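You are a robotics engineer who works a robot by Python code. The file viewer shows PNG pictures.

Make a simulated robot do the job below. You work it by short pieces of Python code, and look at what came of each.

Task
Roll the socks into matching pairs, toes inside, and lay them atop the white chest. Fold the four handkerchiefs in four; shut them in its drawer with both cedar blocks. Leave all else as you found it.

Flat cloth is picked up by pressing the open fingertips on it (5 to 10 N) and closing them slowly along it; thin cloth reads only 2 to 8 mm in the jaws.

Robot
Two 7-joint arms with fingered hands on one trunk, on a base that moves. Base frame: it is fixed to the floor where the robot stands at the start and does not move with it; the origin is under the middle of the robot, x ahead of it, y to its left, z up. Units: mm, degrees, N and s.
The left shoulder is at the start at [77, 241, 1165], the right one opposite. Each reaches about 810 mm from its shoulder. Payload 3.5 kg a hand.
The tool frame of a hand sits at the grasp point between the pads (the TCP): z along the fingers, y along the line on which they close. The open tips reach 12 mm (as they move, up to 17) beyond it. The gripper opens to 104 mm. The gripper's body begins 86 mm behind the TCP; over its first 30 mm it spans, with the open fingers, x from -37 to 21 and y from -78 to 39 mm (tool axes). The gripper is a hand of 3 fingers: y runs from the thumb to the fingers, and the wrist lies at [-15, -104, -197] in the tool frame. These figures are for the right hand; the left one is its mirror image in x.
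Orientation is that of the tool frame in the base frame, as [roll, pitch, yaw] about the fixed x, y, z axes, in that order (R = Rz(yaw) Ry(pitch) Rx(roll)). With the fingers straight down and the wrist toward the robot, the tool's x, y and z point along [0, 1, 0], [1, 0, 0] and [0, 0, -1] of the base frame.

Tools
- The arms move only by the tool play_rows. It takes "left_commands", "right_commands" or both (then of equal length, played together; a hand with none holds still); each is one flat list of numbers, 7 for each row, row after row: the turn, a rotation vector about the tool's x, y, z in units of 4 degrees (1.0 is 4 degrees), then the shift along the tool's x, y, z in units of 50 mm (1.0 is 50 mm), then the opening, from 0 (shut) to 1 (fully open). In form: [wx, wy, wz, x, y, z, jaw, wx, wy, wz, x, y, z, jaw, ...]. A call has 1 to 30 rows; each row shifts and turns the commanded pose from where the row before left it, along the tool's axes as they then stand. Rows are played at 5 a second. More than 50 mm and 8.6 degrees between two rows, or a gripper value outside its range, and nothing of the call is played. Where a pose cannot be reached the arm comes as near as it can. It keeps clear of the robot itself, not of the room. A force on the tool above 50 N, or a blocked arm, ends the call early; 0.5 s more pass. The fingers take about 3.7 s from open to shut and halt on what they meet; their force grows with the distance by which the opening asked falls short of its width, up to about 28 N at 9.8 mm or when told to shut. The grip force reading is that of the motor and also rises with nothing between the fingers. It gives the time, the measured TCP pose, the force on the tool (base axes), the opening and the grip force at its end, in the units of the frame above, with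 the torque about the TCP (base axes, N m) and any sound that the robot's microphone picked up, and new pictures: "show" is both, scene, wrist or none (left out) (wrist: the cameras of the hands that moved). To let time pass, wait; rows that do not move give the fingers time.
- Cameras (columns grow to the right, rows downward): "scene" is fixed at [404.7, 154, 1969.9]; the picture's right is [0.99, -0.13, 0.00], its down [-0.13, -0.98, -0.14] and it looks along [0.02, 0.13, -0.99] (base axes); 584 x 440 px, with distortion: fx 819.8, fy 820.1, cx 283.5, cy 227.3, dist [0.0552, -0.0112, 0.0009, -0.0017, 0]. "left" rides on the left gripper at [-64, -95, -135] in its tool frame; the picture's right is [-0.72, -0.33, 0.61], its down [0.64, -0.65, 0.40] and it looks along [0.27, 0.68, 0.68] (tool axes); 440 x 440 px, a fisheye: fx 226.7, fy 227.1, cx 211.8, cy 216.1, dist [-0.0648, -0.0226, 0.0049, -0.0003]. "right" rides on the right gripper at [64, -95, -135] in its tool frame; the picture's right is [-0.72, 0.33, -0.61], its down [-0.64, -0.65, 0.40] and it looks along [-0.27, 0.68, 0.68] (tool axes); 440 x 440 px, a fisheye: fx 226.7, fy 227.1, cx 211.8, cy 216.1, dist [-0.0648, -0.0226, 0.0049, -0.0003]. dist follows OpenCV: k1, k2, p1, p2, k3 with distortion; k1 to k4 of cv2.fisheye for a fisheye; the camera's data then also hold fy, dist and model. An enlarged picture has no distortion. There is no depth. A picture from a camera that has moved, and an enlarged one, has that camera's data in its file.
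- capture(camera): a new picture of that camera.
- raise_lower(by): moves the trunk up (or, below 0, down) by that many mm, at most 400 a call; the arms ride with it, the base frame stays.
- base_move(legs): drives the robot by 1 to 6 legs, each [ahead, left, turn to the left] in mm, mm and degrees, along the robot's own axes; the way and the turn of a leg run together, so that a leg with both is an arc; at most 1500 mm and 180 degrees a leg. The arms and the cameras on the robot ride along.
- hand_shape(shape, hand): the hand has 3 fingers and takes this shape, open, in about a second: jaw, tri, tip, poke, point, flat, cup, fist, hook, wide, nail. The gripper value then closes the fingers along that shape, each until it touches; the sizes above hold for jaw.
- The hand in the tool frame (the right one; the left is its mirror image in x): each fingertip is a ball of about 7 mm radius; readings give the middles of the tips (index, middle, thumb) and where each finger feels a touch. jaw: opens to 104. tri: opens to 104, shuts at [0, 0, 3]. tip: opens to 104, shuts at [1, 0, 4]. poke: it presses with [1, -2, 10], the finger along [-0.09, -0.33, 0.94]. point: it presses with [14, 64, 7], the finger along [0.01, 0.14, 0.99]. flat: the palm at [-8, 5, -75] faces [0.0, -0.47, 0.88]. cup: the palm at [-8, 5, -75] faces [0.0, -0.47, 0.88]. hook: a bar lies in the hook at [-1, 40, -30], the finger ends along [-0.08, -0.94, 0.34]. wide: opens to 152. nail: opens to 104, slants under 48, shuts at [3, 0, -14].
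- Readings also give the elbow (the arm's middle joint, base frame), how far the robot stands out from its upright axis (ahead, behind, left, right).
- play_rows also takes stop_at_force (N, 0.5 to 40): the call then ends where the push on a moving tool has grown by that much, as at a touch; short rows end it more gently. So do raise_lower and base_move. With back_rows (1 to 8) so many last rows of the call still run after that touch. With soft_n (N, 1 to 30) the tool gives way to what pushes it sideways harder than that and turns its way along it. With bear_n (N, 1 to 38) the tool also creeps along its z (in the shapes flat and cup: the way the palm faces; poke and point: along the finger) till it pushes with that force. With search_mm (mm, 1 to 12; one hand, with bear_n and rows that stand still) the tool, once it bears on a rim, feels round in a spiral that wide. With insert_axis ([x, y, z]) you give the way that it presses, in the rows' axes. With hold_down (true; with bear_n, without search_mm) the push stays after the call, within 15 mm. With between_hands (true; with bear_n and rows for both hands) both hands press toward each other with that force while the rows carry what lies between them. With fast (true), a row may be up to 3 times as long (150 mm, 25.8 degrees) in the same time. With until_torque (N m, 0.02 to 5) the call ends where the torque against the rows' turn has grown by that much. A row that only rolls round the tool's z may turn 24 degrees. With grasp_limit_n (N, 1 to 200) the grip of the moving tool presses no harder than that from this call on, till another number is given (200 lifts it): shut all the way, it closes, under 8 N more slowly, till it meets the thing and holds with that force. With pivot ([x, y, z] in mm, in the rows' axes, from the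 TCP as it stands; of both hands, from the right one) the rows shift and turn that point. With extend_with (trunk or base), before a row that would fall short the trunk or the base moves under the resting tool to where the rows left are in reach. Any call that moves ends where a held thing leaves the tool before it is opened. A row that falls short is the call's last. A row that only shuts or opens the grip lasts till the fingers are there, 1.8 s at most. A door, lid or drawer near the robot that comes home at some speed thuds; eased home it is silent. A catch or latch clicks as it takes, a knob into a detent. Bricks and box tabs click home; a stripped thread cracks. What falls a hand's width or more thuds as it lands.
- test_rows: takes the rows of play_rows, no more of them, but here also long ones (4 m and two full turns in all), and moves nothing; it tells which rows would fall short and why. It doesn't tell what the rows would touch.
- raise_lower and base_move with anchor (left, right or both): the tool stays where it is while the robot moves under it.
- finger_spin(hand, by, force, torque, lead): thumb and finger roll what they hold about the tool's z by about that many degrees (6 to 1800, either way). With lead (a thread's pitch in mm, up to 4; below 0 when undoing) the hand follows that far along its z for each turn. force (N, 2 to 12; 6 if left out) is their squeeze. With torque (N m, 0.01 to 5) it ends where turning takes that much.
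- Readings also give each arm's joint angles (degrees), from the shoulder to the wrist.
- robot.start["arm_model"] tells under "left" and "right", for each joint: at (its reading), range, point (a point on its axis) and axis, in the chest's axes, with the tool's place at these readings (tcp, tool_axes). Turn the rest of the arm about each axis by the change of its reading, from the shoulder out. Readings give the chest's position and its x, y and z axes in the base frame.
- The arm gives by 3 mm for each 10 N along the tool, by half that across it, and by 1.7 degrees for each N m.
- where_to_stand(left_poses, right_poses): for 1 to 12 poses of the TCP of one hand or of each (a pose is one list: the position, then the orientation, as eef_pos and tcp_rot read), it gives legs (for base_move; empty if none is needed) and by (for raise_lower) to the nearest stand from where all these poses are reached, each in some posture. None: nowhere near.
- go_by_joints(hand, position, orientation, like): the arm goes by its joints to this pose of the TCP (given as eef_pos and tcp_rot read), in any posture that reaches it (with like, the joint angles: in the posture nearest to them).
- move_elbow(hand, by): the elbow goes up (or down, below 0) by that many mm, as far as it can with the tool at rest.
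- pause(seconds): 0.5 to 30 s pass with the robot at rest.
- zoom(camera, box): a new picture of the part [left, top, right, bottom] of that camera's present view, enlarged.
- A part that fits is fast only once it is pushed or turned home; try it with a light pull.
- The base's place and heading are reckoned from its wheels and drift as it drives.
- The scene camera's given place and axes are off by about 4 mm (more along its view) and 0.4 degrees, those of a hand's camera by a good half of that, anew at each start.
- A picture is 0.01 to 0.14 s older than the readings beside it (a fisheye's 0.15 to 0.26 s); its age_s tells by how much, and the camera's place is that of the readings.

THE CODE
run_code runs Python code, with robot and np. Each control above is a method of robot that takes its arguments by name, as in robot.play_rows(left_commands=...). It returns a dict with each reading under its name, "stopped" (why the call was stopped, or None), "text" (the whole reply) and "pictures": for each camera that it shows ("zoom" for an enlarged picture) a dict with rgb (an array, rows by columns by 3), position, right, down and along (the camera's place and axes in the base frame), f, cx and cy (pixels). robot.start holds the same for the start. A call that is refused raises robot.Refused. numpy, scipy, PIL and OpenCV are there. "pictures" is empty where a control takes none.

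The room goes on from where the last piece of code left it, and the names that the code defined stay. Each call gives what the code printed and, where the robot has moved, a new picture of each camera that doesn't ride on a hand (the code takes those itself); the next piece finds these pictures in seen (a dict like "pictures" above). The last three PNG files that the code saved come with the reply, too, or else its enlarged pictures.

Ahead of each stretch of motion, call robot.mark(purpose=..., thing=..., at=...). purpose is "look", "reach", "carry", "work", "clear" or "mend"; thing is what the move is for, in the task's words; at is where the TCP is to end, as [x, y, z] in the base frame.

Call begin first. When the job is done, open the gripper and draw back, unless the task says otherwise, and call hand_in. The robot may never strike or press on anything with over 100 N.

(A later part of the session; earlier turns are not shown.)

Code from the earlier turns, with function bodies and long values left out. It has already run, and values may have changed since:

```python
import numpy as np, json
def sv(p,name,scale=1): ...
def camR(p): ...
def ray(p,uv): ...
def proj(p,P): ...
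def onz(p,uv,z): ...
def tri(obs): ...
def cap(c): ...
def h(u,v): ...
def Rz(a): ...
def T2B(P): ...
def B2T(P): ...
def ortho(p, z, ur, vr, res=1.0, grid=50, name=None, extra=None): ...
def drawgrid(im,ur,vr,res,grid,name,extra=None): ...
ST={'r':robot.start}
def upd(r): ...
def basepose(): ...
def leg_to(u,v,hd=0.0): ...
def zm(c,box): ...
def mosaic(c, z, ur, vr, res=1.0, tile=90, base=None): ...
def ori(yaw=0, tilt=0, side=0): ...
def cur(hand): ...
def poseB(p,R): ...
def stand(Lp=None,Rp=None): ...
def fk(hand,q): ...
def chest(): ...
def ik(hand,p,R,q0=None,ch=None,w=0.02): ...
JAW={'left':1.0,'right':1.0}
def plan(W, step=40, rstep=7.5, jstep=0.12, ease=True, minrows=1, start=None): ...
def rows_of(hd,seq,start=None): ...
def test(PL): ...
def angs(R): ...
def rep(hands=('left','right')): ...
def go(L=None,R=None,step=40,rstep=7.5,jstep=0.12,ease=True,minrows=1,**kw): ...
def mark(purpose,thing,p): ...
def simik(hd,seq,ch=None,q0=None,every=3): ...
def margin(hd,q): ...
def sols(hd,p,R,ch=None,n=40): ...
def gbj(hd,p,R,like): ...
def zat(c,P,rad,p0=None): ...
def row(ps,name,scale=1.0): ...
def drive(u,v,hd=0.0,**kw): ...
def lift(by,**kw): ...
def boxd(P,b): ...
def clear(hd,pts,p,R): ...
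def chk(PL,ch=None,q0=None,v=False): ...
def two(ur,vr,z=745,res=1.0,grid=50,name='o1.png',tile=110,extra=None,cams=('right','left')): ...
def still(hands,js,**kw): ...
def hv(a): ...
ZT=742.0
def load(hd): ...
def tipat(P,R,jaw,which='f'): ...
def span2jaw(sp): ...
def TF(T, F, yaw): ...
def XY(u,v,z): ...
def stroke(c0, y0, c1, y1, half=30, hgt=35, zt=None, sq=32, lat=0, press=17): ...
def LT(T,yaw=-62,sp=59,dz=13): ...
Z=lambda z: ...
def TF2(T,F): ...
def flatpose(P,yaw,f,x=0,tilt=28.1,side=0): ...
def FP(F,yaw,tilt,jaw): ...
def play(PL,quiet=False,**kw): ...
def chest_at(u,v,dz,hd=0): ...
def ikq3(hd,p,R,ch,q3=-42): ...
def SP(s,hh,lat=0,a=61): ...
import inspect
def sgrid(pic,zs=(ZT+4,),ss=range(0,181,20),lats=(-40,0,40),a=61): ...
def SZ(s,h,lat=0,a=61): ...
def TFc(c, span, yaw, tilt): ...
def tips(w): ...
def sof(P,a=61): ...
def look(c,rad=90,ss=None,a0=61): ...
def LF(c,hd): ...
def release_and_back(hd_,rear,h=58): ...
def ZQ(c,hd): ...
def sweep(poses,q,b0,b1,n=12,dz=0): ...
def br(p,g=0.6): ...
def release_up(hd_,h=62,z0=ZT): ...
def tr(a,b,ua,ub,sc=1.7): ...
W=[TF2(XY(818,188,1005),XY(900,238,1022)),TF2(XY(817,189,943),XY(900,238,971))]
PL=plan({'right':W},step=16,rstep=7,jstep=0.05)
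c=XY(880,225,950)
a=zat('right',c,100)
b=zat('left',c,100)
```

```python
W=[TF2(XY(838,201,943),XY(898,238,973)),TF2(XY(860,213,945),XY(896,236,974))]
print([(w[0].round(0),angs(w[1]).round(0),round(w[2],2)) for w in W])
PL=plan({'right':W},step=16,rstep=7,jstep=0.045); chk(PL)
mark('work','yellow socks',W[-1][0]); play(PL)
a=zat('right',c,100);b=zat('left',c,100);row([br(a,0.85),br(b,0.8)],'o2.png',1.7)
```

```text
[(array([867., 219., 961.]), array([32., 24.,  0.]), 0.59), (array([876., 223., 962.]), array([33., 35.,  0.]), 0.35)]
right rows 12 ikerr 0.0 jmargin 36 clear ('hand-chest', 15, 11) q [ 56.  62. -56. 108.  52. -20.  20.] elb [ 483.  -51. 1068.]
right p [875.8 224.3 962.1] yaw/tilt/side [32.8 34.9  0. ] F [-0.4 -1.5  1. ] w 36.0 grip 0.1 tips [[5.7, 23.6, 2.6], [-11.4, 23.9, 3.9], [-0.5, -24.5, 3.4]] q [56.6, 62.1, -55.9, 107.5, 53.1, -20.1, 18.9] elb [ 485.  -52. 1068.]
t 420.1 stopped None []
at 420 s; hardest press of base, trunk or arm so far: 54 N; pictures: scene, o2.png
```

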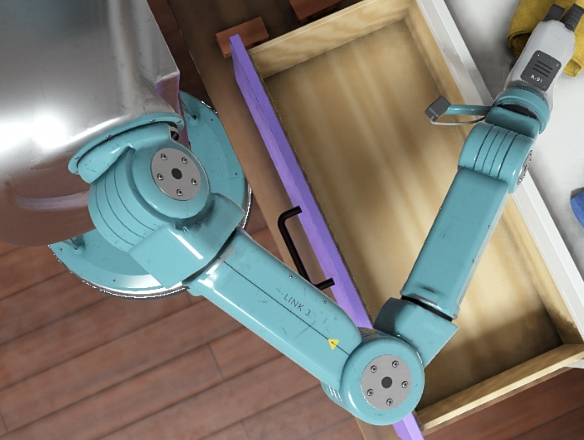

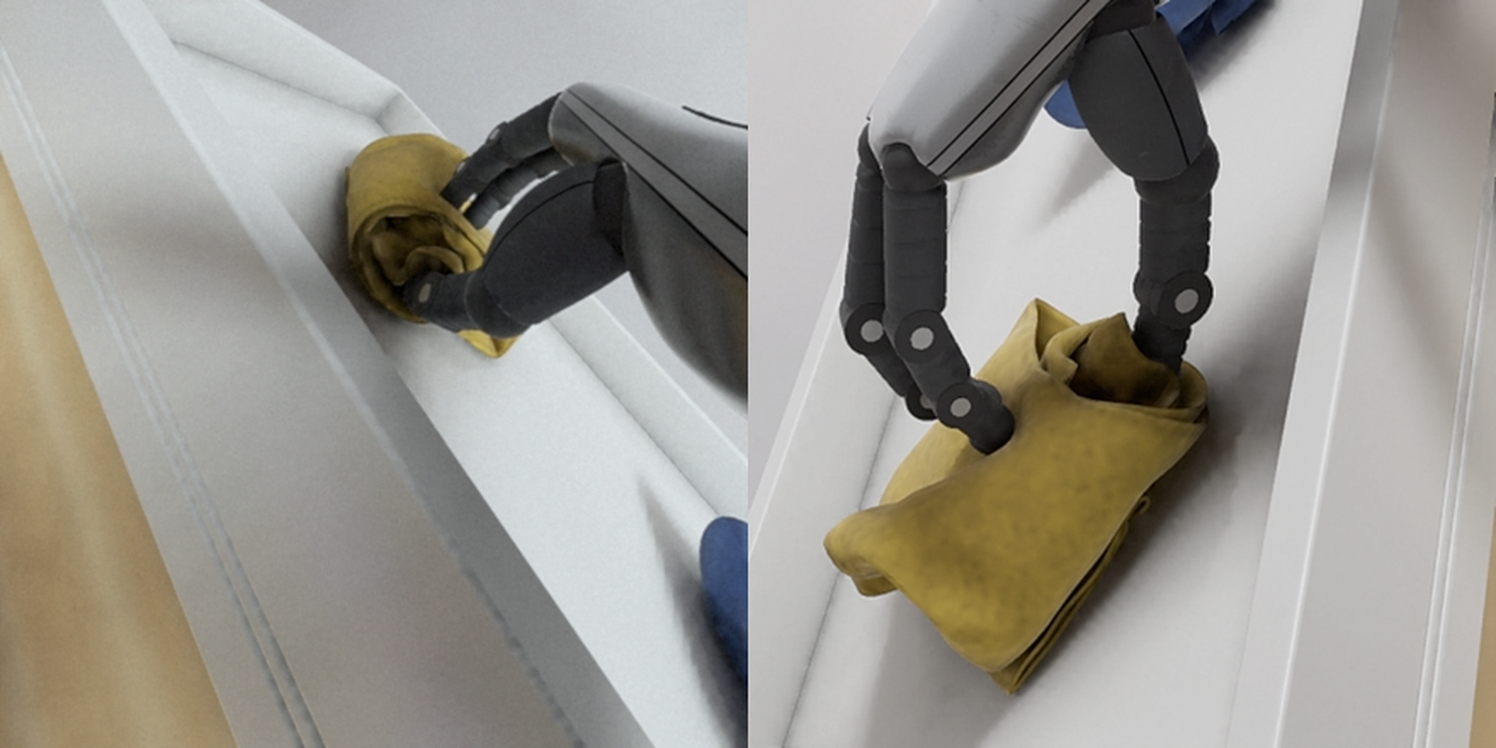

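```python
W=[TF2(XY(872,219,949),XY(899,238,971))]
PL=plan({'right':W},step=8,rstep=7,jstep=0.04); mark('work','yellow socks',W[-1][0]); play(PL,quiet=True)
W=[TF2(XY(848,205,954),XY(898,238,978)),TF2(XY(838,200,1000),XY(896,238,1018)),(XY(850,240,1050),ori(40,10),0.5)]
PL=plan({'right':W},step=18,rstep=7,jstep=0.055); chk(PL); mark('clear','yellow socks',W[-1][0]); play(PL)
c=XY(890,235,950)
a=zat('right',c,100);b=zat('left',c,100);row([br(a,0.85),br(b,0.8)],'o2.png',1.7)
two((780,1050),(100,420),z=955,res=0.5)
```

```text
right rows 11 ikerr 0.0 jmargin 38 clear ('hand-chest', 17, 0) q [ 86.  54. -61. 102.  82. -63.   5.] elb [ 549.  -26. 1136.]
right p [ 849.1  239.3 1050.3] yaw/tilt/side [40.  10.3 -0.3] F [-0.  -0.4  0.3] w 52.5 grip 0.1 tips [[6.3, 33.0, 4.3], [-11.0, 32.7, 3.0], [-0.2, -33.6, 2.9]] q [86.4, 54.8, -61.7, 102.7, 81.9, -61.9, 5.6] elb [ 547.  -28. 1137.]
t 424.2 stopped None []
at 424 s; hardest press of base, trunk or arm so far: 54 N; pictures: scene, o2.png, o1.png
```

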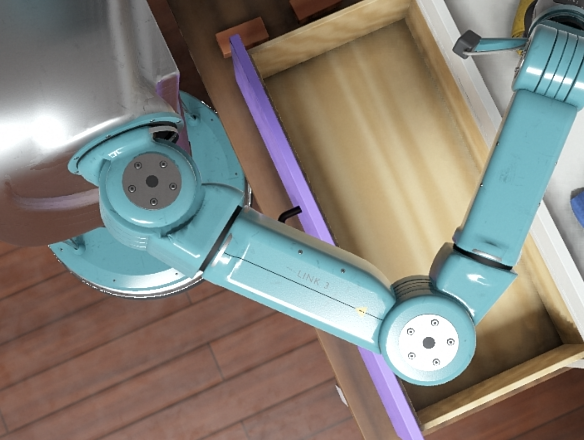

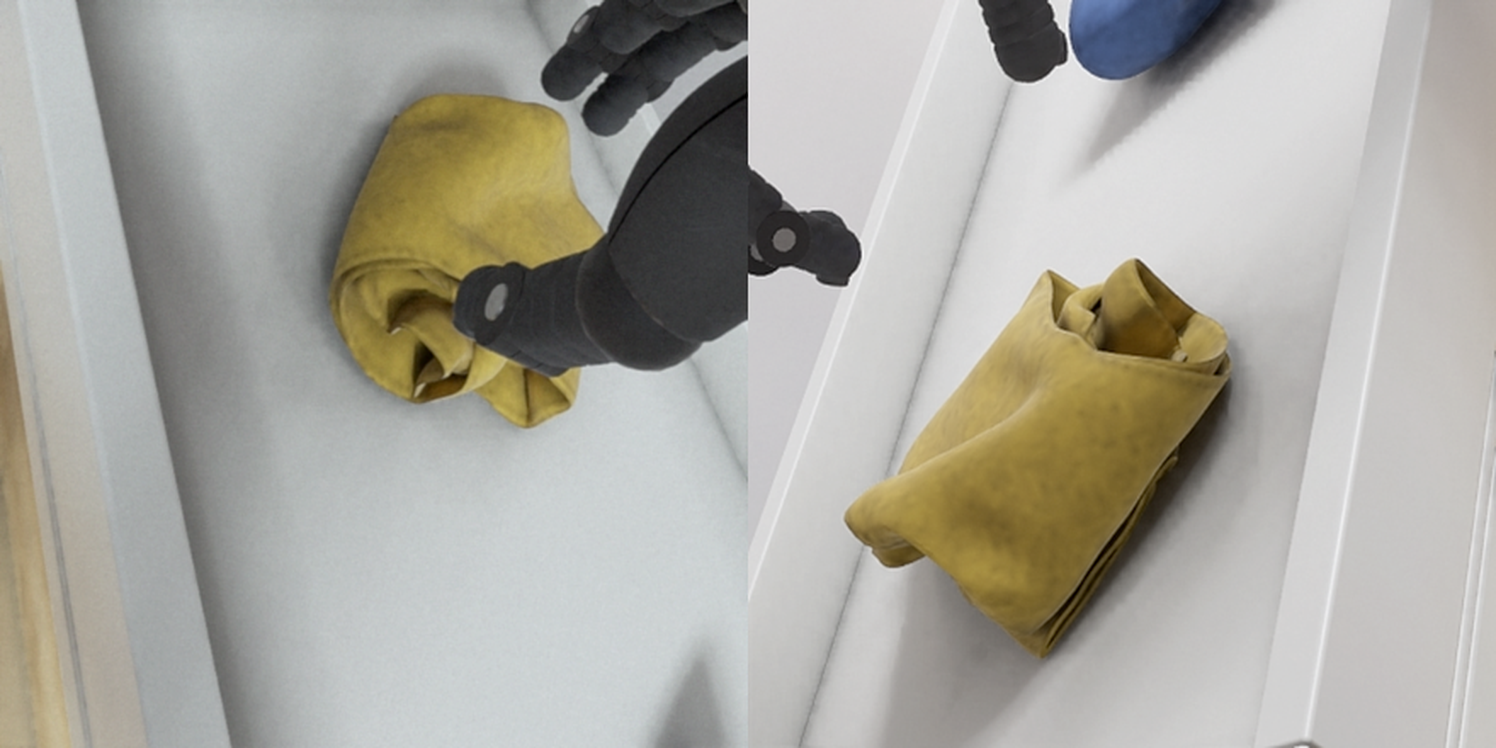

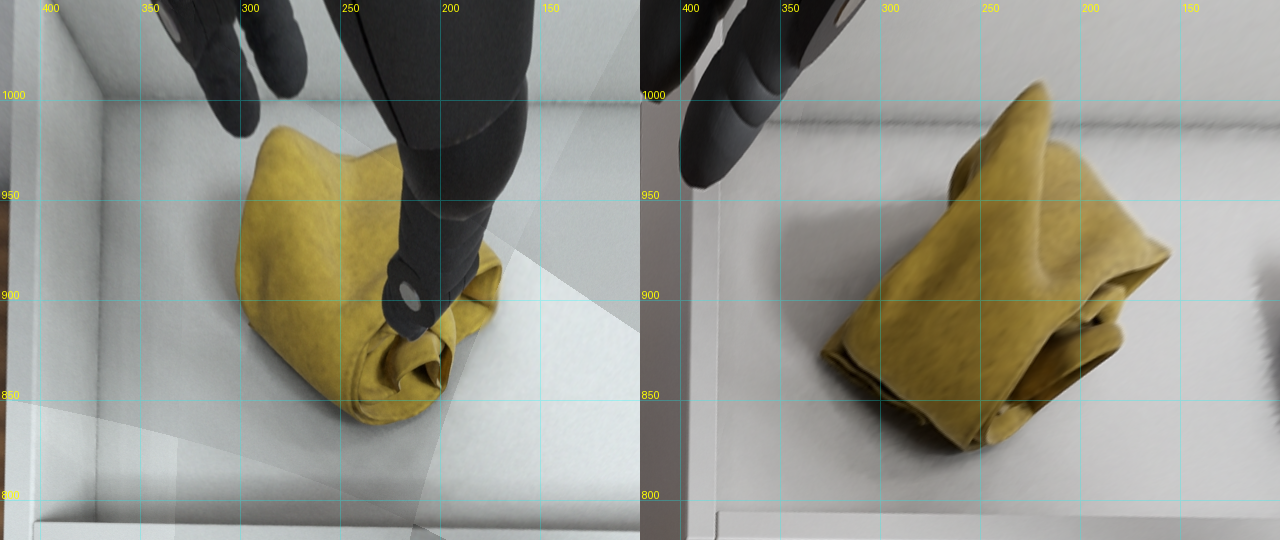

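```python
mark('reach','white handkerchief',XY(641,1030,860))
sweep({h:(*cur(h),0) for h in ('left','right')},{h:ST['r'][h+'_joint angles'] for h in ('left','right')},(281,446,0),(180,1135,0))
drive(180,1135,0); rep()
a=cap('right');b=cap('left');row([a,b],'o2.png',1.8)
two((460,1120),(960,1620),z=743,res=1.0)
```

```text
left sweep ('hand-chest', 210, np.float64(0.0)) end [ 624. 1203. 1090.]
right sweep ('hand-chest', 129, np.float64(0.0)) end [ 748.  928. 1050.]
base [ 181.83 1158.35] 0.0 stopped None
left p [ 628.2 1228.6 1090.2] yaw/tilt/side [-48.8  18.   10.1] F [-0.2  1.   0.5] w 30.4 grip 0.2 tips [[-5.8, 22.3, 4.0], [10.6, 21.4, 3.8], [0.1, -22.9, 2.8]] q [62.7, 23.3, -28.2, 135.8, 52.1, -99.9, 16.8] elb [ 502. 1504. 1020.]
right p [ 753.3  955.1 1049.9] yaw/tilt/side [40.2 10.2 -0.4] F [-0.   0.3  0.1] w 52.5 grip 0.0 tips [[6.3, 33.0, 4.3], [-11.0, 32.7, 3.0], [-0.2, -33.6, 2.9]] q [86.4, 54.7, -61.8, 102.9, 81.7, -61.8, 5.8] elb [ 452.  685. 1137.]
t 428.0 stopped None []
at 428 s; hardest press of base, trunk or arm so far: 54 N; pictures: scene, o2.png, o1.png
```

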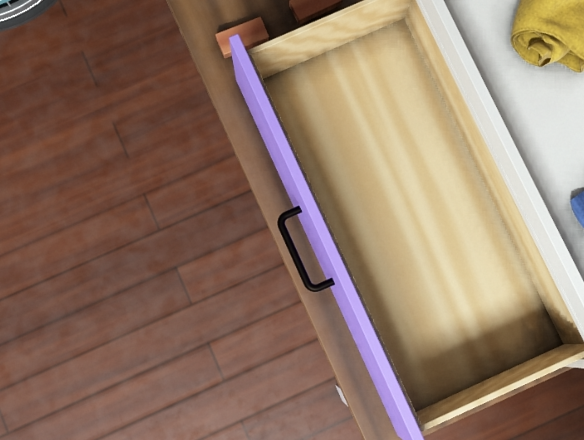

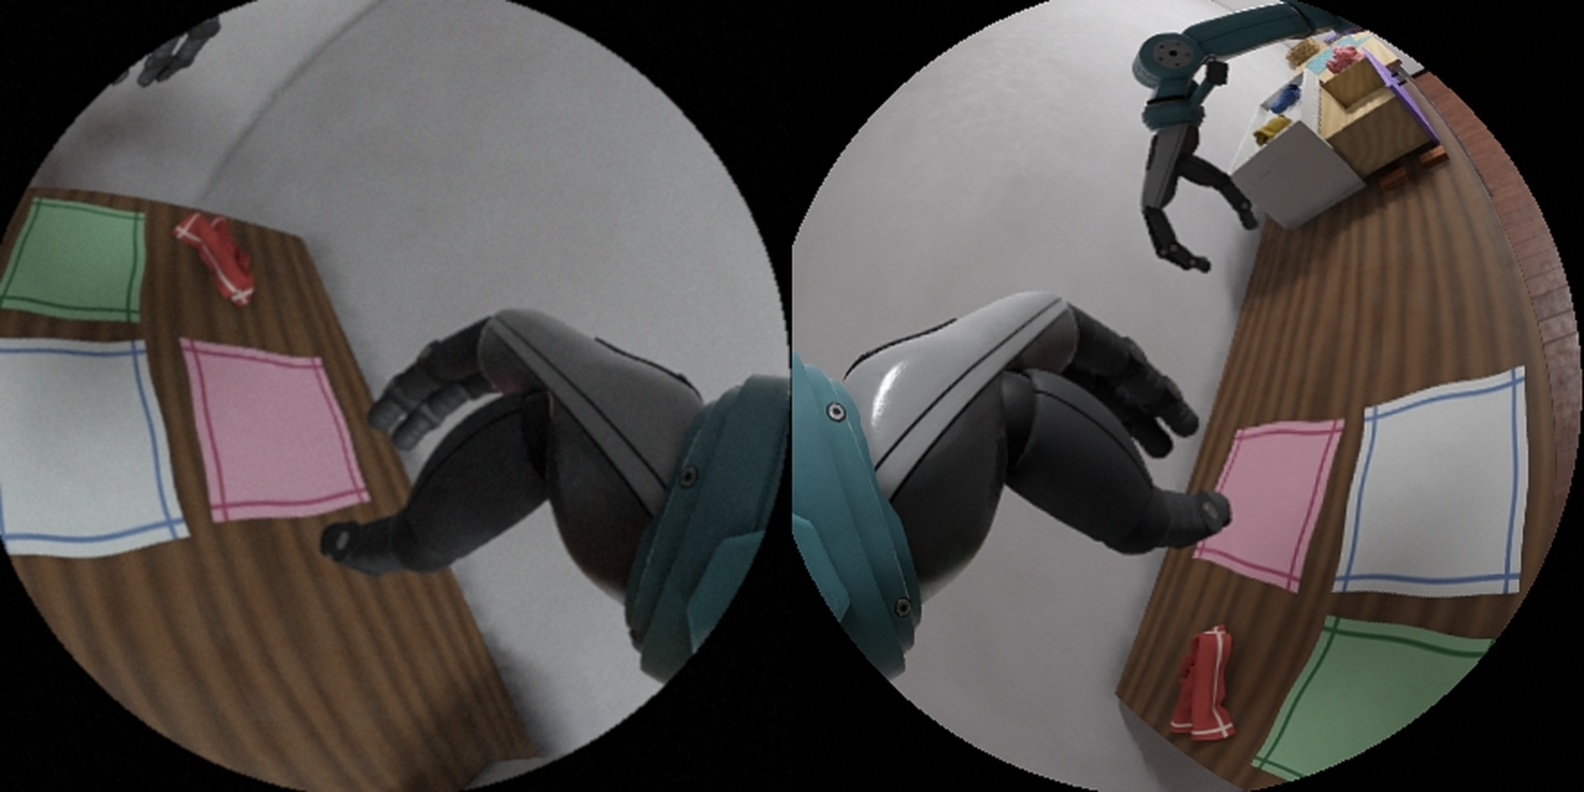

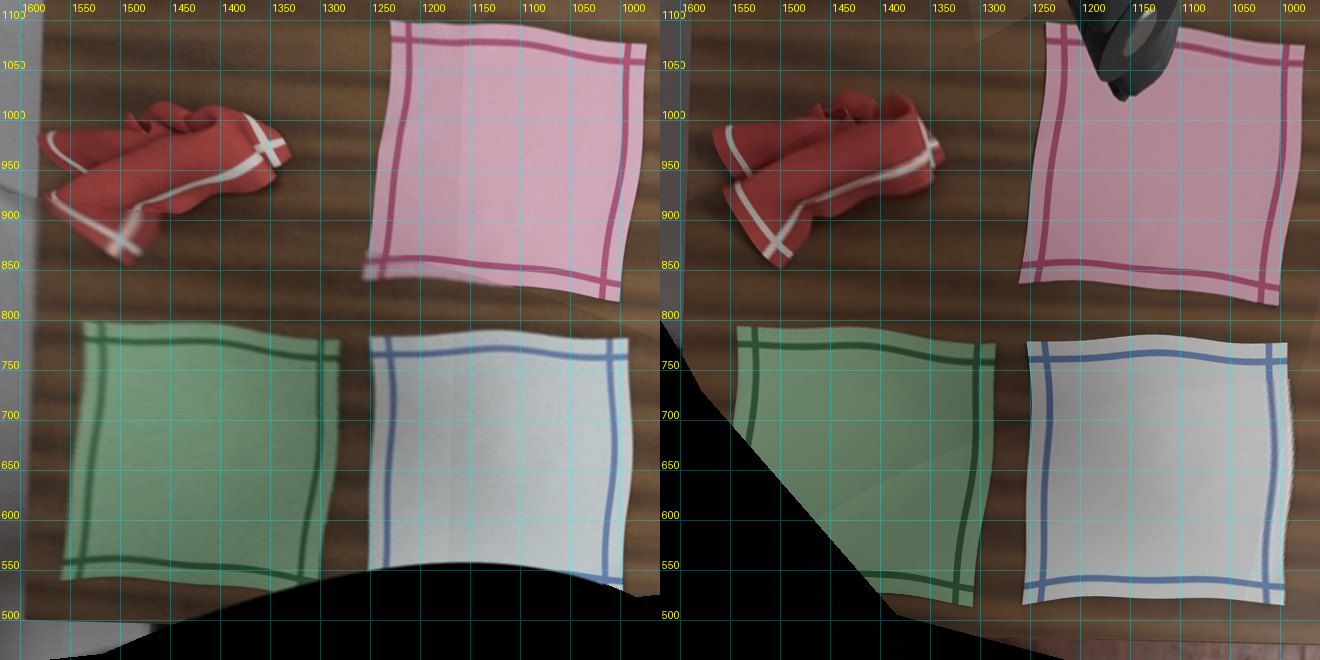

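```python
def pre2(pR,pL,yaw=0,j=0.38,h=60,tilt=3):
    return {'right':[(XY(*pR,ZT+h),ori(yaw,tilt),j)],'left':[(XY(*pL,ZT+h),ori(yaw,tilt),j)]}
W=pre2((649,1011),(649,1228))
PL=plan(W,step=35,rstep=7,jstep=0.06); chk(PL); test(PL)
mark('reach','white handkerchief',W['right'][0][0]); play(PL)
two((480,820),(950,1290),z=743,res=0.55)
```

```text
right rows 10 ikerr 0.0 jmargin 20 clear ('hand-table', 111, 9) q [ 55.  43. -76. 121.  15. -81.  77.] elb [ 436.  734. 1004.]
left rows 10 ikerr 0.0 jmargin 6 clear ('hand-table', 111, 9) q [ 32.  17. -50. 115.  -3. -91.  52.] elb [ 390. 1464.  901.]
right p [ 649.6 1010.1  802. ] yaw/tilt/side [0.1 3.1 0.2] F [0.2 0.5 0.5] w 39.9 grip 0.0 tips [[6.1, 27.0, 4.1], [-11.1, 27.4, 4.3], [-0.2, -28.0, 2.9]] q [56.1, 42.9, -77.6, 121.3, 15.5, -80.4, 78.0] elb [ 439.  731. 1008.]
left p [ 648.9 1226.7  802.2] yaw/tilt/side [-0.1  3.   0.1] F [-0.6  0.6  0.7] w 38.8 grip 0.0 tips [[-5.5, 26.7, 4.2], [11.4, 26.3, 3.7], [0.9, -28.1, 2.4]] q [30.9, 16.1, -49.4, 115.0, -3.7, -91.2, 51.0] elb [ 386. 1460.  900.]
t 430.4 stopped None []
at 430 s; hardest press of base, trunk or arm so far: 54 N; pictures: scene, o1.png
```

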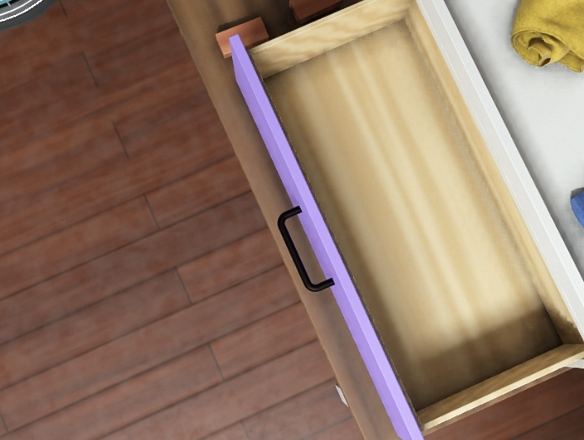

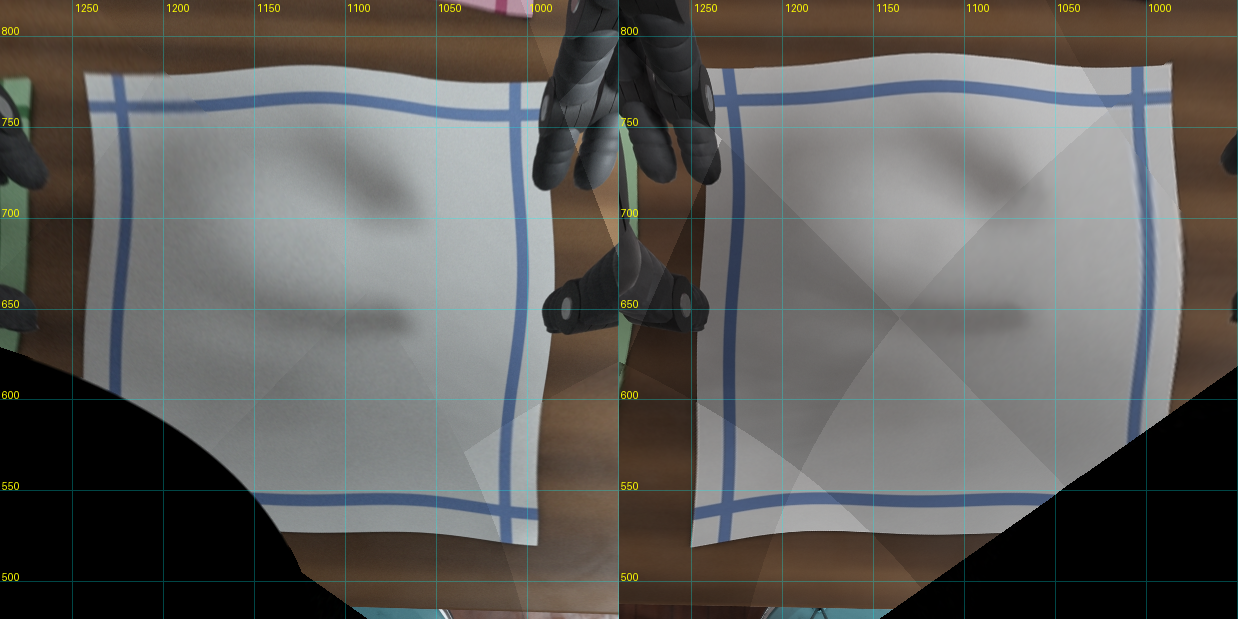

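```python
def pinch(poses,j=0.38,n=10,force=7,limit=14,h=16):
    W={hd:[(XY(p[0],p[1],ZT+h),R,j)] for hd,(p,R) in poses.items()}
    play(plan(W,step=22,rstep=7,jstep=0.06),quiet=True)
    return still(list(poses),[j]*4+list(np.linspace(j,0,n+1)[1:])+[0,0],bear_n=force,grasp_limit_n=limit)
mark('reach','white handkerchief',XY(650,1008,ZT+11))
pinch({'right':((650,1008),ori(0,3)),'left':((650,1221),ori(0,3))})
a=zat('right',XY(650,1008,ZT+10),60);b=zat('left',XY(650,1221,ZT+10),60);row([a,b],'o2.png',1.4)
```

```text
right p [ 649.5 1007.7  751.4] yaw/tilt/side [ 0.2  2.8 -0.3] F [0.5 0.4 0.5] w 11.5 grip 14.3 tips [[4.7, 7.5, 1.3], [-11.2, 8.5, 1.3], [0.4, -3.3, -1.3]] q [51.5, 41.2, -79.5, 114.2, 9.8, -74.2, 79.0] elb [428. 739. 989.]
left p [ 651.1 1220.6  751.8] yaw/tilt/side [ 0.3  3.3 -0.1] F [-0.4  0.5  6.1] w 9.4 grip 0.0 tips [[-5.9, 13.7, 4.2], [11.4, 12.5, 4.0], [0.4, -9.3, 2.4]] q [28.3, 15.9, -51.9, 107.2, -7.3, -82.1, 54.6] elb [ 373. 1459.  893.]
t 436.0 stopped stopped in row 11 (left hand): the held thing left the tool; the commanded pose is now the measured one [('left_touch', [None, None, [-3.1, -11.8, 11.2]])]
at 436 s; hardest press of base, trunk or arm so far: 54 N; pictures: scene, o2.png
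```

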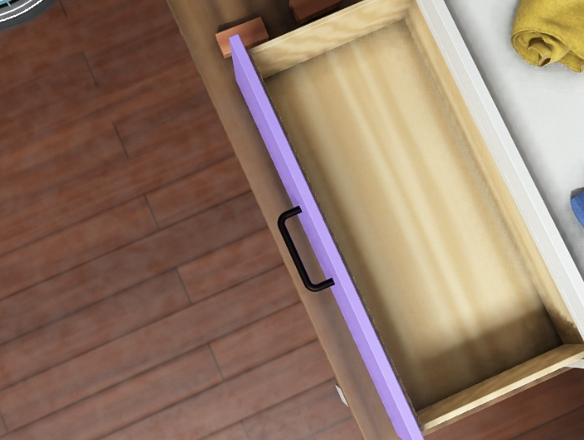

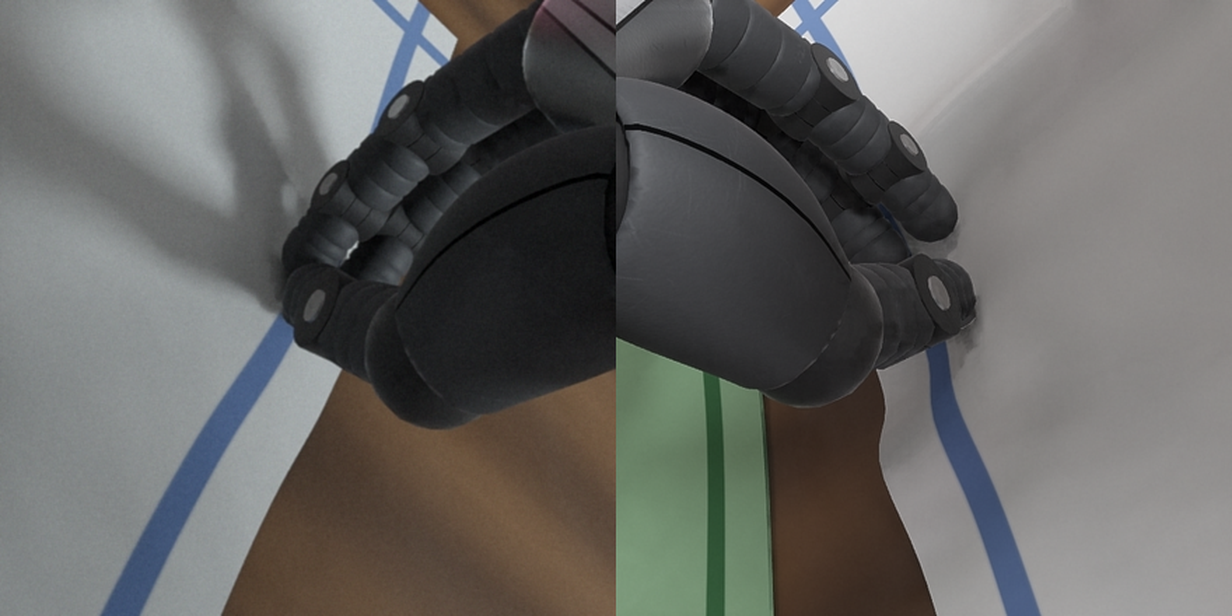

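```python
print(ST['r']['text'][:1500])
two((480,820),(950,1290),z=744,res=0.55)
```

```text
clock: 436.0
left_eef_pos: [289.4, 1352.8, 751.8]
left_tcp_rot: [176.7, 0.1, 106.3]
left_force: [-0.5, 0.4, 6.1]
left_mean force: [-0.81, 0.29, 4.98]
left_wrist_torque: [-0.01, 0.0, -0.03]
left_width: 9.4
left_finger_force: 0.0
left_shape: jaw
left_fingertips: [[-5.9, 13.7, 4.2], [11.4, 12.5, 4.0], [0.4, -9.3, 2.4]]
left_touch: [-, -, [-3.1, -11.8, 11.2]]
left_joint angles: [28.3, 15.9, -51.9, 107.2, -7.3, -82.1, 54.6]
left_elbow: [-43.0, 1505.0, 893.0]
right_eef_pos: [346.6, 1147.7, 751.4]
right_tcp_rot: [177.2, 0.3, 106.2]
right_force: [0.4, 0.5, 0.5]
right_mean force: [-0.8, 0.06, 5.9]
right_wrist_torque: [-0.08, 0.1, -0.01]
right_width: 11.5
right_finger_force: 14.3
right_shape: jaw
right_fingertips: [[4.7, 7.5, 1.3], [-11.2, 8.5, 1.3], [0.4, -3.3, -1.3]]
right_joint angles: [51.5, 41.2, -79.5, 114.2, 9.8, -74.2, 79.0]
right_elbow: [208.0, 828.0, 989.0]
left joints allow a turn about the tool's z of: [230.0, -60.0]
right joints allow a turn about the tool's z of: [60.0, -60.0]
trunk travel left (down, up): [-264.0, 490.0]
robot x, y, heading: [-144.3, 1163.1, 16.0]
stands out: [520.0, 240.0, 370.0, 480.0]
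chest position: [-88.9, 1177.8, 1170.1]
chest axes: [[0.9493, 0.272, -0.1576], [-0.2755, 0.9613, 0.0001], [0.1516, 0.0434, 0.9875]]
hardest press of base, trunk or arm so far: 54 N
stops so far: 2
stopped in row 11 (left hand): the held thing left the tool; the commanded pose is now the measured one
at 436 s; hardest press of base, trunk or arm so far: 54 N; pictures: o1.png
```

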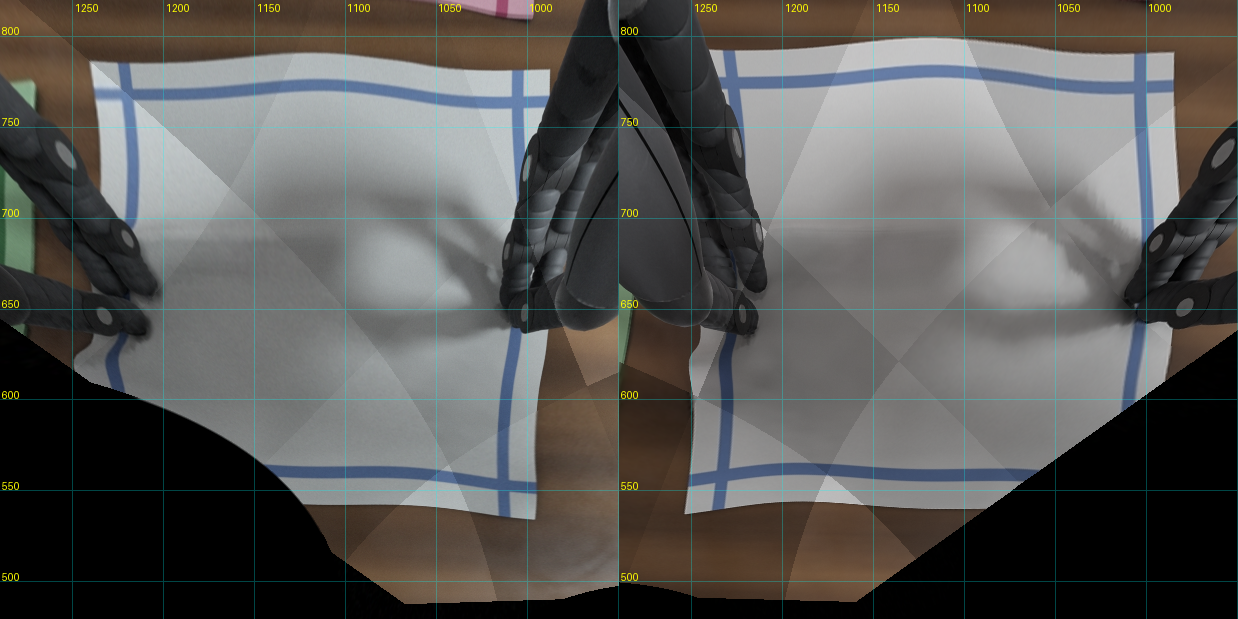

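```python
mark('mend','white handkerchief',XY(662,1007,ZT+11))
W={'right':[(XY(652,1008,ZT+20),ori(0,2),0.1),(XY(662,1007,ZT+20),ori(0,0),0.42),(XY(662,1007,ZT+14),ori(0,0),0.42)],
   'left':[(XY(652,1221,ZT+20),ori(0,2),0.15),(XY(663,1220,ZT+20),ori(0,0),0.42),(XY(663,1220,ZT+14),ori(0,0),0.42)]}
JAW['left']=0.09
play(plan(W,step=12,jstep=0.06),quiet=True)
r=still(['right','left'],[0.42]*4,bear_n=8); print(r['right_mean force'],r['left_mean force'],r['right_wrist_torque'],r['left_wrist_torque'])
```

```text
right p [ 663.1 1007.   752.6] yaw/tilt/side [-0.3  0.2  0. ] F [ 0.4 -0.1  7.8] w 44.1 grip 0.0 tips [[6.7, 29.5, 3.9], [-10.5, 29.0, 4.4], [-0.7, -30.4, 3.3]] q [53.1, 39.9, -77.7, 110.6, 15.3, -73.2, 75.9] elb [437. 744. 992.]
left p [ 663.8 1220.2  752.1] yaw/tilt/side [-0.1  0.1 -0.1] F [-0.7  1.6  8.9] w 44.1 grip 0.1 tips [[-6.4, 28.6, 4.5], [11.6, 29.0, 4.1], [0.8, -30.4, 2.8]] q [31.0, 14.3, -49.9, 103.4, -2.6, -82.8, 51.6] elb [ 388. 1450.  898.]
t 439.6 stopped None []
[-0.11, -0.26, 6.16] [-0.29, 0.97, 6.88] [-0.12, 0.17, -0.03] [-0.01, 0.06, -0.03]
at 440 s; hardest press of base, trunk or arm so far: 54 N; pictures: scene
```

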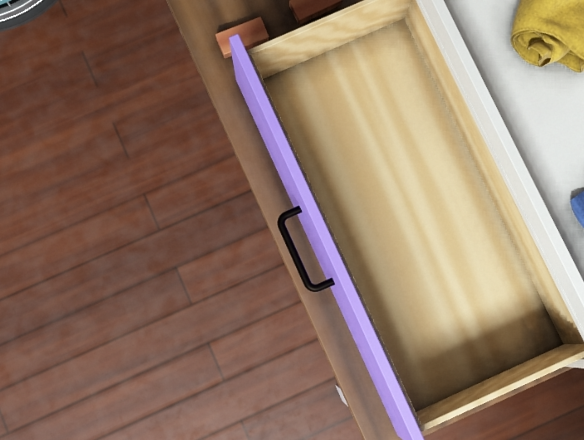

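```python
mark('reach','white handkerchief',XY(662,1007,ZT+10))
r=still(['right','left'],list(np.linspace(0.42,0,13)[1:])+[0,0],bear_n=8,grasp_limit_n=14)
a=zat('right',XY(662,1008,ZT+10),60);b=zat('left',XY(662,1221,ZT+10),60);row([a,b],'o2.png',1.4)
```

```text
right p [ 664.3 1007.5  751.8] yaw/tilt/side [-0.3  0.7  0.1] F [1.  1.1 7.4] w 10.1 grip 13.6 tips [[5.6, 9.7, 2.8], [-10.8, 9.9, 2.1], [-0.2, -2.9, -1.0]] q [52.8, 39.8, -77.5, 110.4, 14.6, -72.9, 76.0] elb [436. 745. 991.]
left p [ 663.6 1220.   750.4] yaw/tilt/side [-0.   0.4 -0.2] F [0.8 0.5 8.6] w 8.8 grip 14.4 tips [[-4.9, 7.3, 2.1], [10.8, 8.7, 1.0], [-1.2, -1.7, -0.2]] q [30.7, 14.3, -49.9, 103.3, -3.0, -82.3, 51.8] elb [ 386. 1451.  897.]
t 445.3 stopped None []
at 445 s; hardest press of base, trunk or arm so far: 54 N; pictures: scene, o2.png
```

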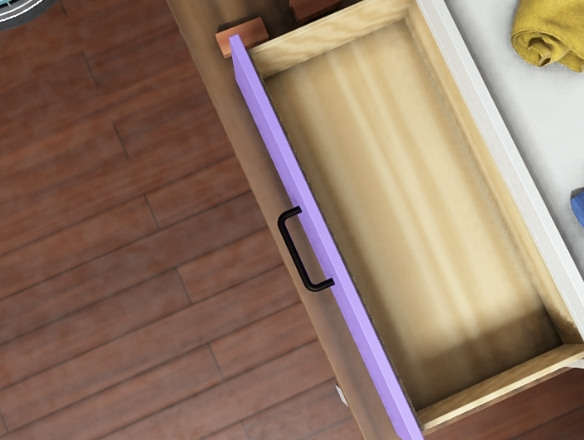

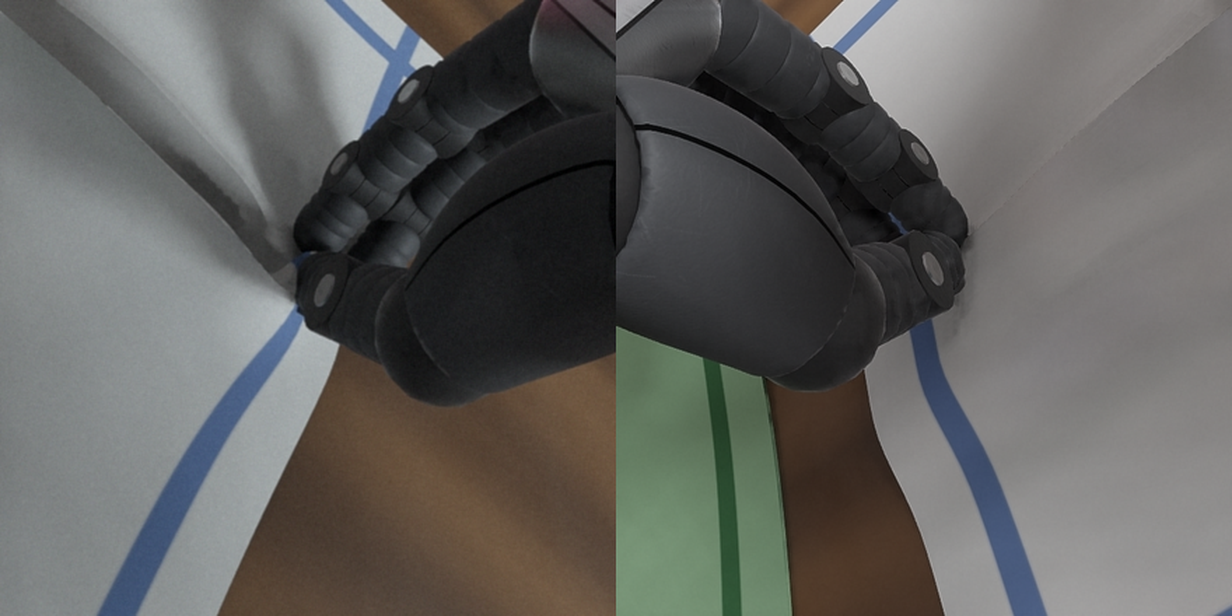

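```python
two((480,820),(950,1290),z=744,res=0.55)
a=zat('left',XY(662,1008,ZT+10),45);b=zat('right',XY(662,1221,ZT+10),45);row([br(a,0.8),br(b,0.8)],'o2.png',1.6)
```

```text
at 445 s; hardest press of base, trunk or arm so far: 54 N; pictures: o1.png, o2.png
```

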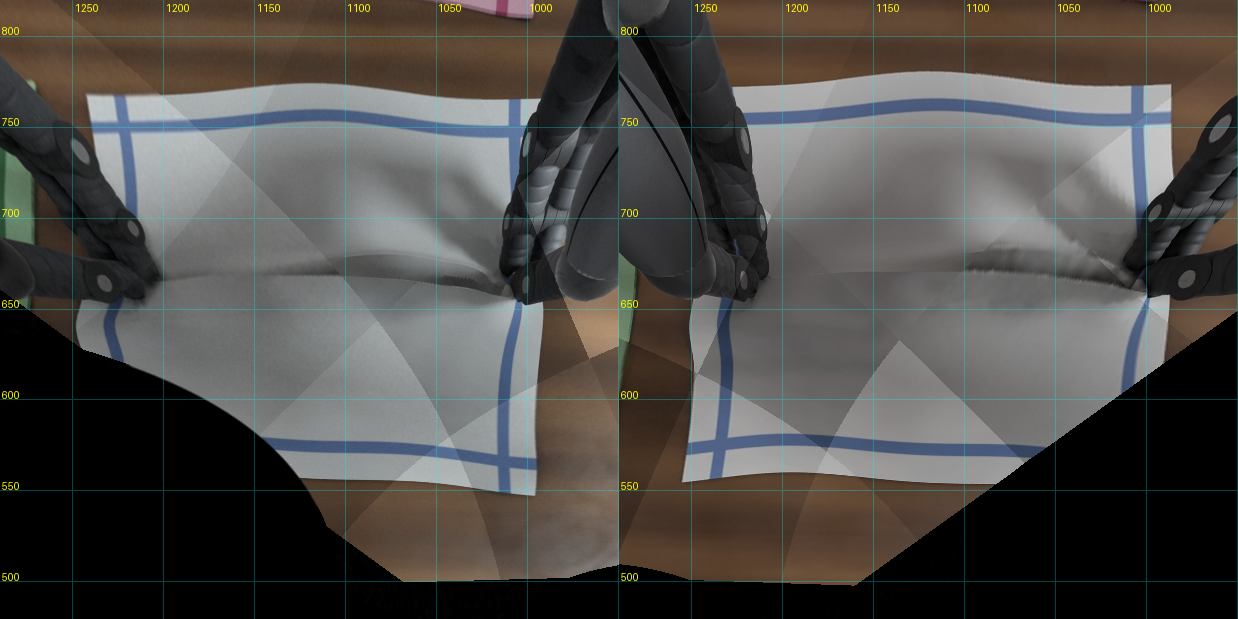

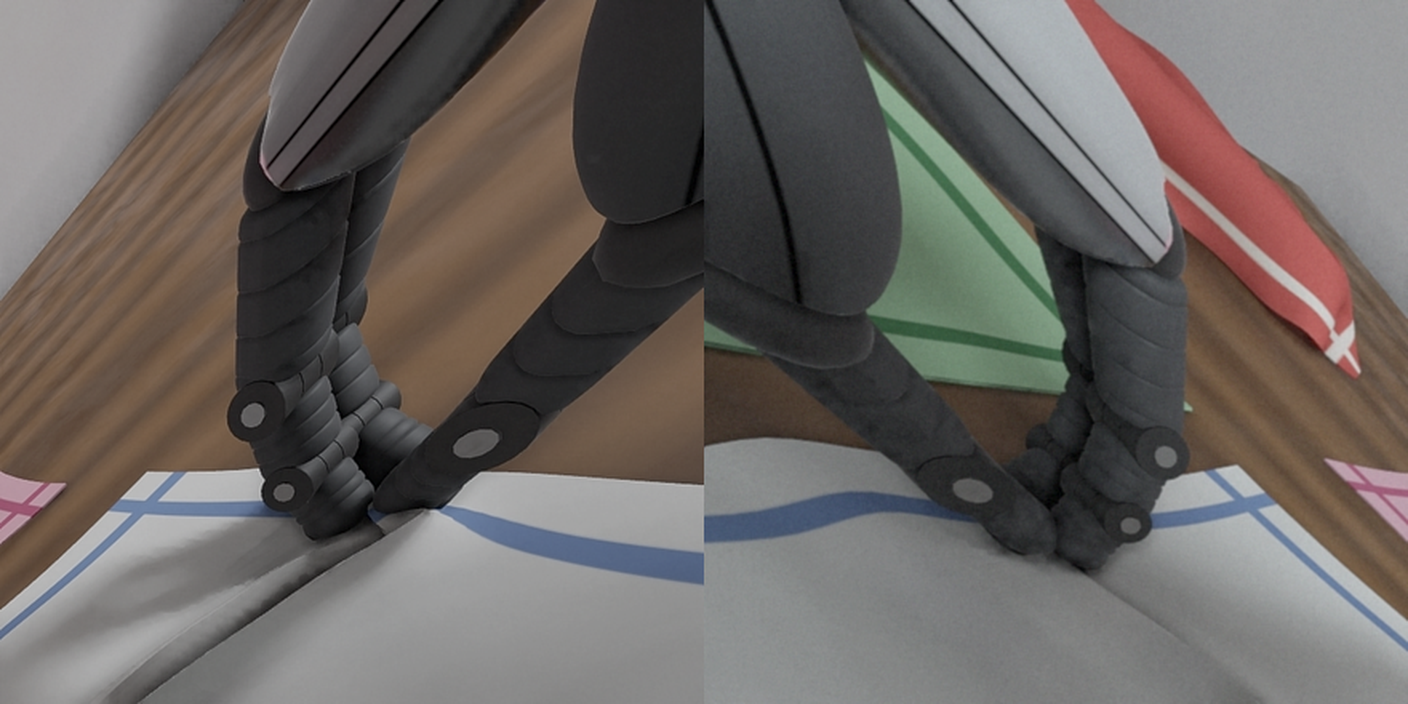

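```python
mark('work','white handkerchief',XY(664,1007,ZT+30))
W={'right':[(XY(664,1007,ZT+30),ori(0,0),0)],'left':[(XY(664,1220,ZT+30),ori(0,0),0)]}
play(plan(W,step=7))
a=zat('left',XY(662,1008,ZT+20),50);b=zat('right',XY(662,1221,ZT+20),50);row([br(a,0.8),br(b,0.8)],'o2.png',1.6)
```

```text
right p [ 662.4 1006.7  766.8] yaw/tilt/side [ 0.1 -0.6  0. ] F [0.4 0.9 0. ] w 8.0 grip 13.8 tips [[5.6, 9.7, 2.8], [-10.7, 8.7, 3.0], [0.0, -1.4, 0.1]] q [54.1, 40.6, -76.4, 112.6, 17.9, -75.0, 74.4] elb [439. 741. 997.]
left p [ 663.1 1220.4  766.5] yaw/tilt/side [-0.1 -0.2  0. ] F [0.1 0.1 0.4] w 1.4 grip 0.0 tips [[-5.4, 7.9, 4.4], [11.3, 7.4, 3.7], [-0.2, -4.8, 2.6]] q [31.7, 14.0, -49.1, 105.6, -1.8, -85.8, 50.6] elb [ 391. 1449.  899.]
t 446.4 stopped stopped in row 4 (left hand): the held thing left the tool; the commanded pose is now the measured one []
at 447 s; hardest press of base, trunk or arm so far: 54 N; pictures: scene, o2.png
```

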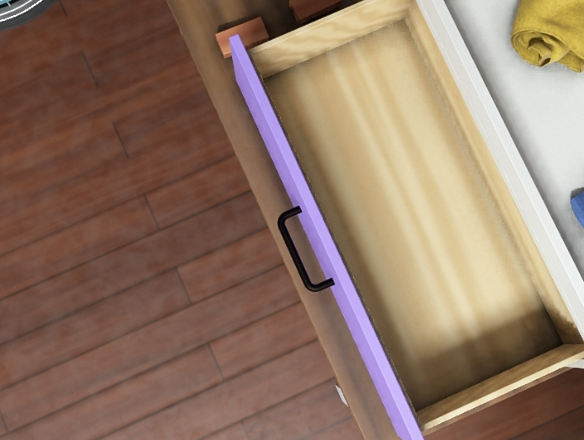

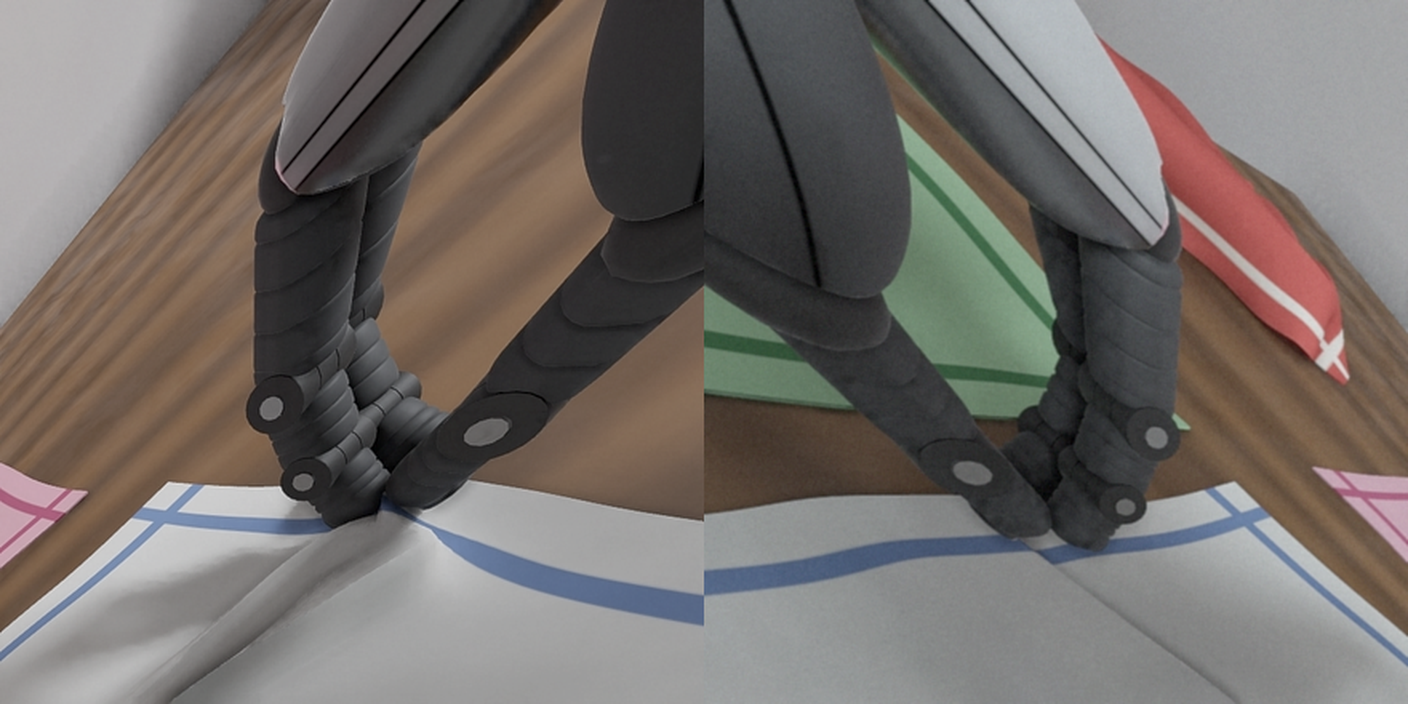

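```python
mark('mend','white handkerchief',XY(663,1219,ZT+10))
JAW['left']=0.0
W={'left':[(XY(663,1219,ZT+24),ori(0,0),0.46),(XY(663,1219,ZT+14),ori(0,0),0.46)]}
play(plan(W,step=12,jstep=0.06),quiet=True)
r=still(['left'],[0.46]*3+list(np.linspace(0.46,0.16,7)[1:]),bear_n=7,grasp_limit_n=14)
b=zat('right',XY(662,1221,ZT+10),50)
r=still(['left'],list(np.linspace(0.16,0,5)[1:])+[0],bear_n=7,grasp_limit_n=14)
c=zat('right',XY(662,1221,ZT+10),50);row([br(b,0.8),br(c,0.8)],'o2.png',1.6)
```

```text
left p [ 664.8 1220.   750.6] yaw/tilt/side [-0.   0.2  0. ] F [0.7 0.9 9.1] w 17.1 grip 6.0 tips [[-5.7, 12.1, 1.7], [11.5, 14.6, 1.7], [-1.0, -6.5, 0.2]] q [30.7, 13.9, -49.5, 103.1, -3.0, -82.5, 51.2] elb [ 386. 1449.  897.]
t 450.6 stopped None []
left p [ 664.1 1220.1  751.7] yaw/tilt/side [-0.1  0.1  0. ] F [0.2 0.8 6.9] w 11.2 grip 14.1 tips [[-5.0, 10.1, 1.2], [11.3, 12.3, 3.0], [-1.2, -6.0, 1.0]] q [30.7, 14.0, -49.5, 103.4, -3.0, -82.9, 51.2] elb [ 386. 1449.  897.]
t 451.8 stopped None []
at 452 s; hardest press of base, trunk or arm so far: 54 N; pictures: scene, o2.png
```

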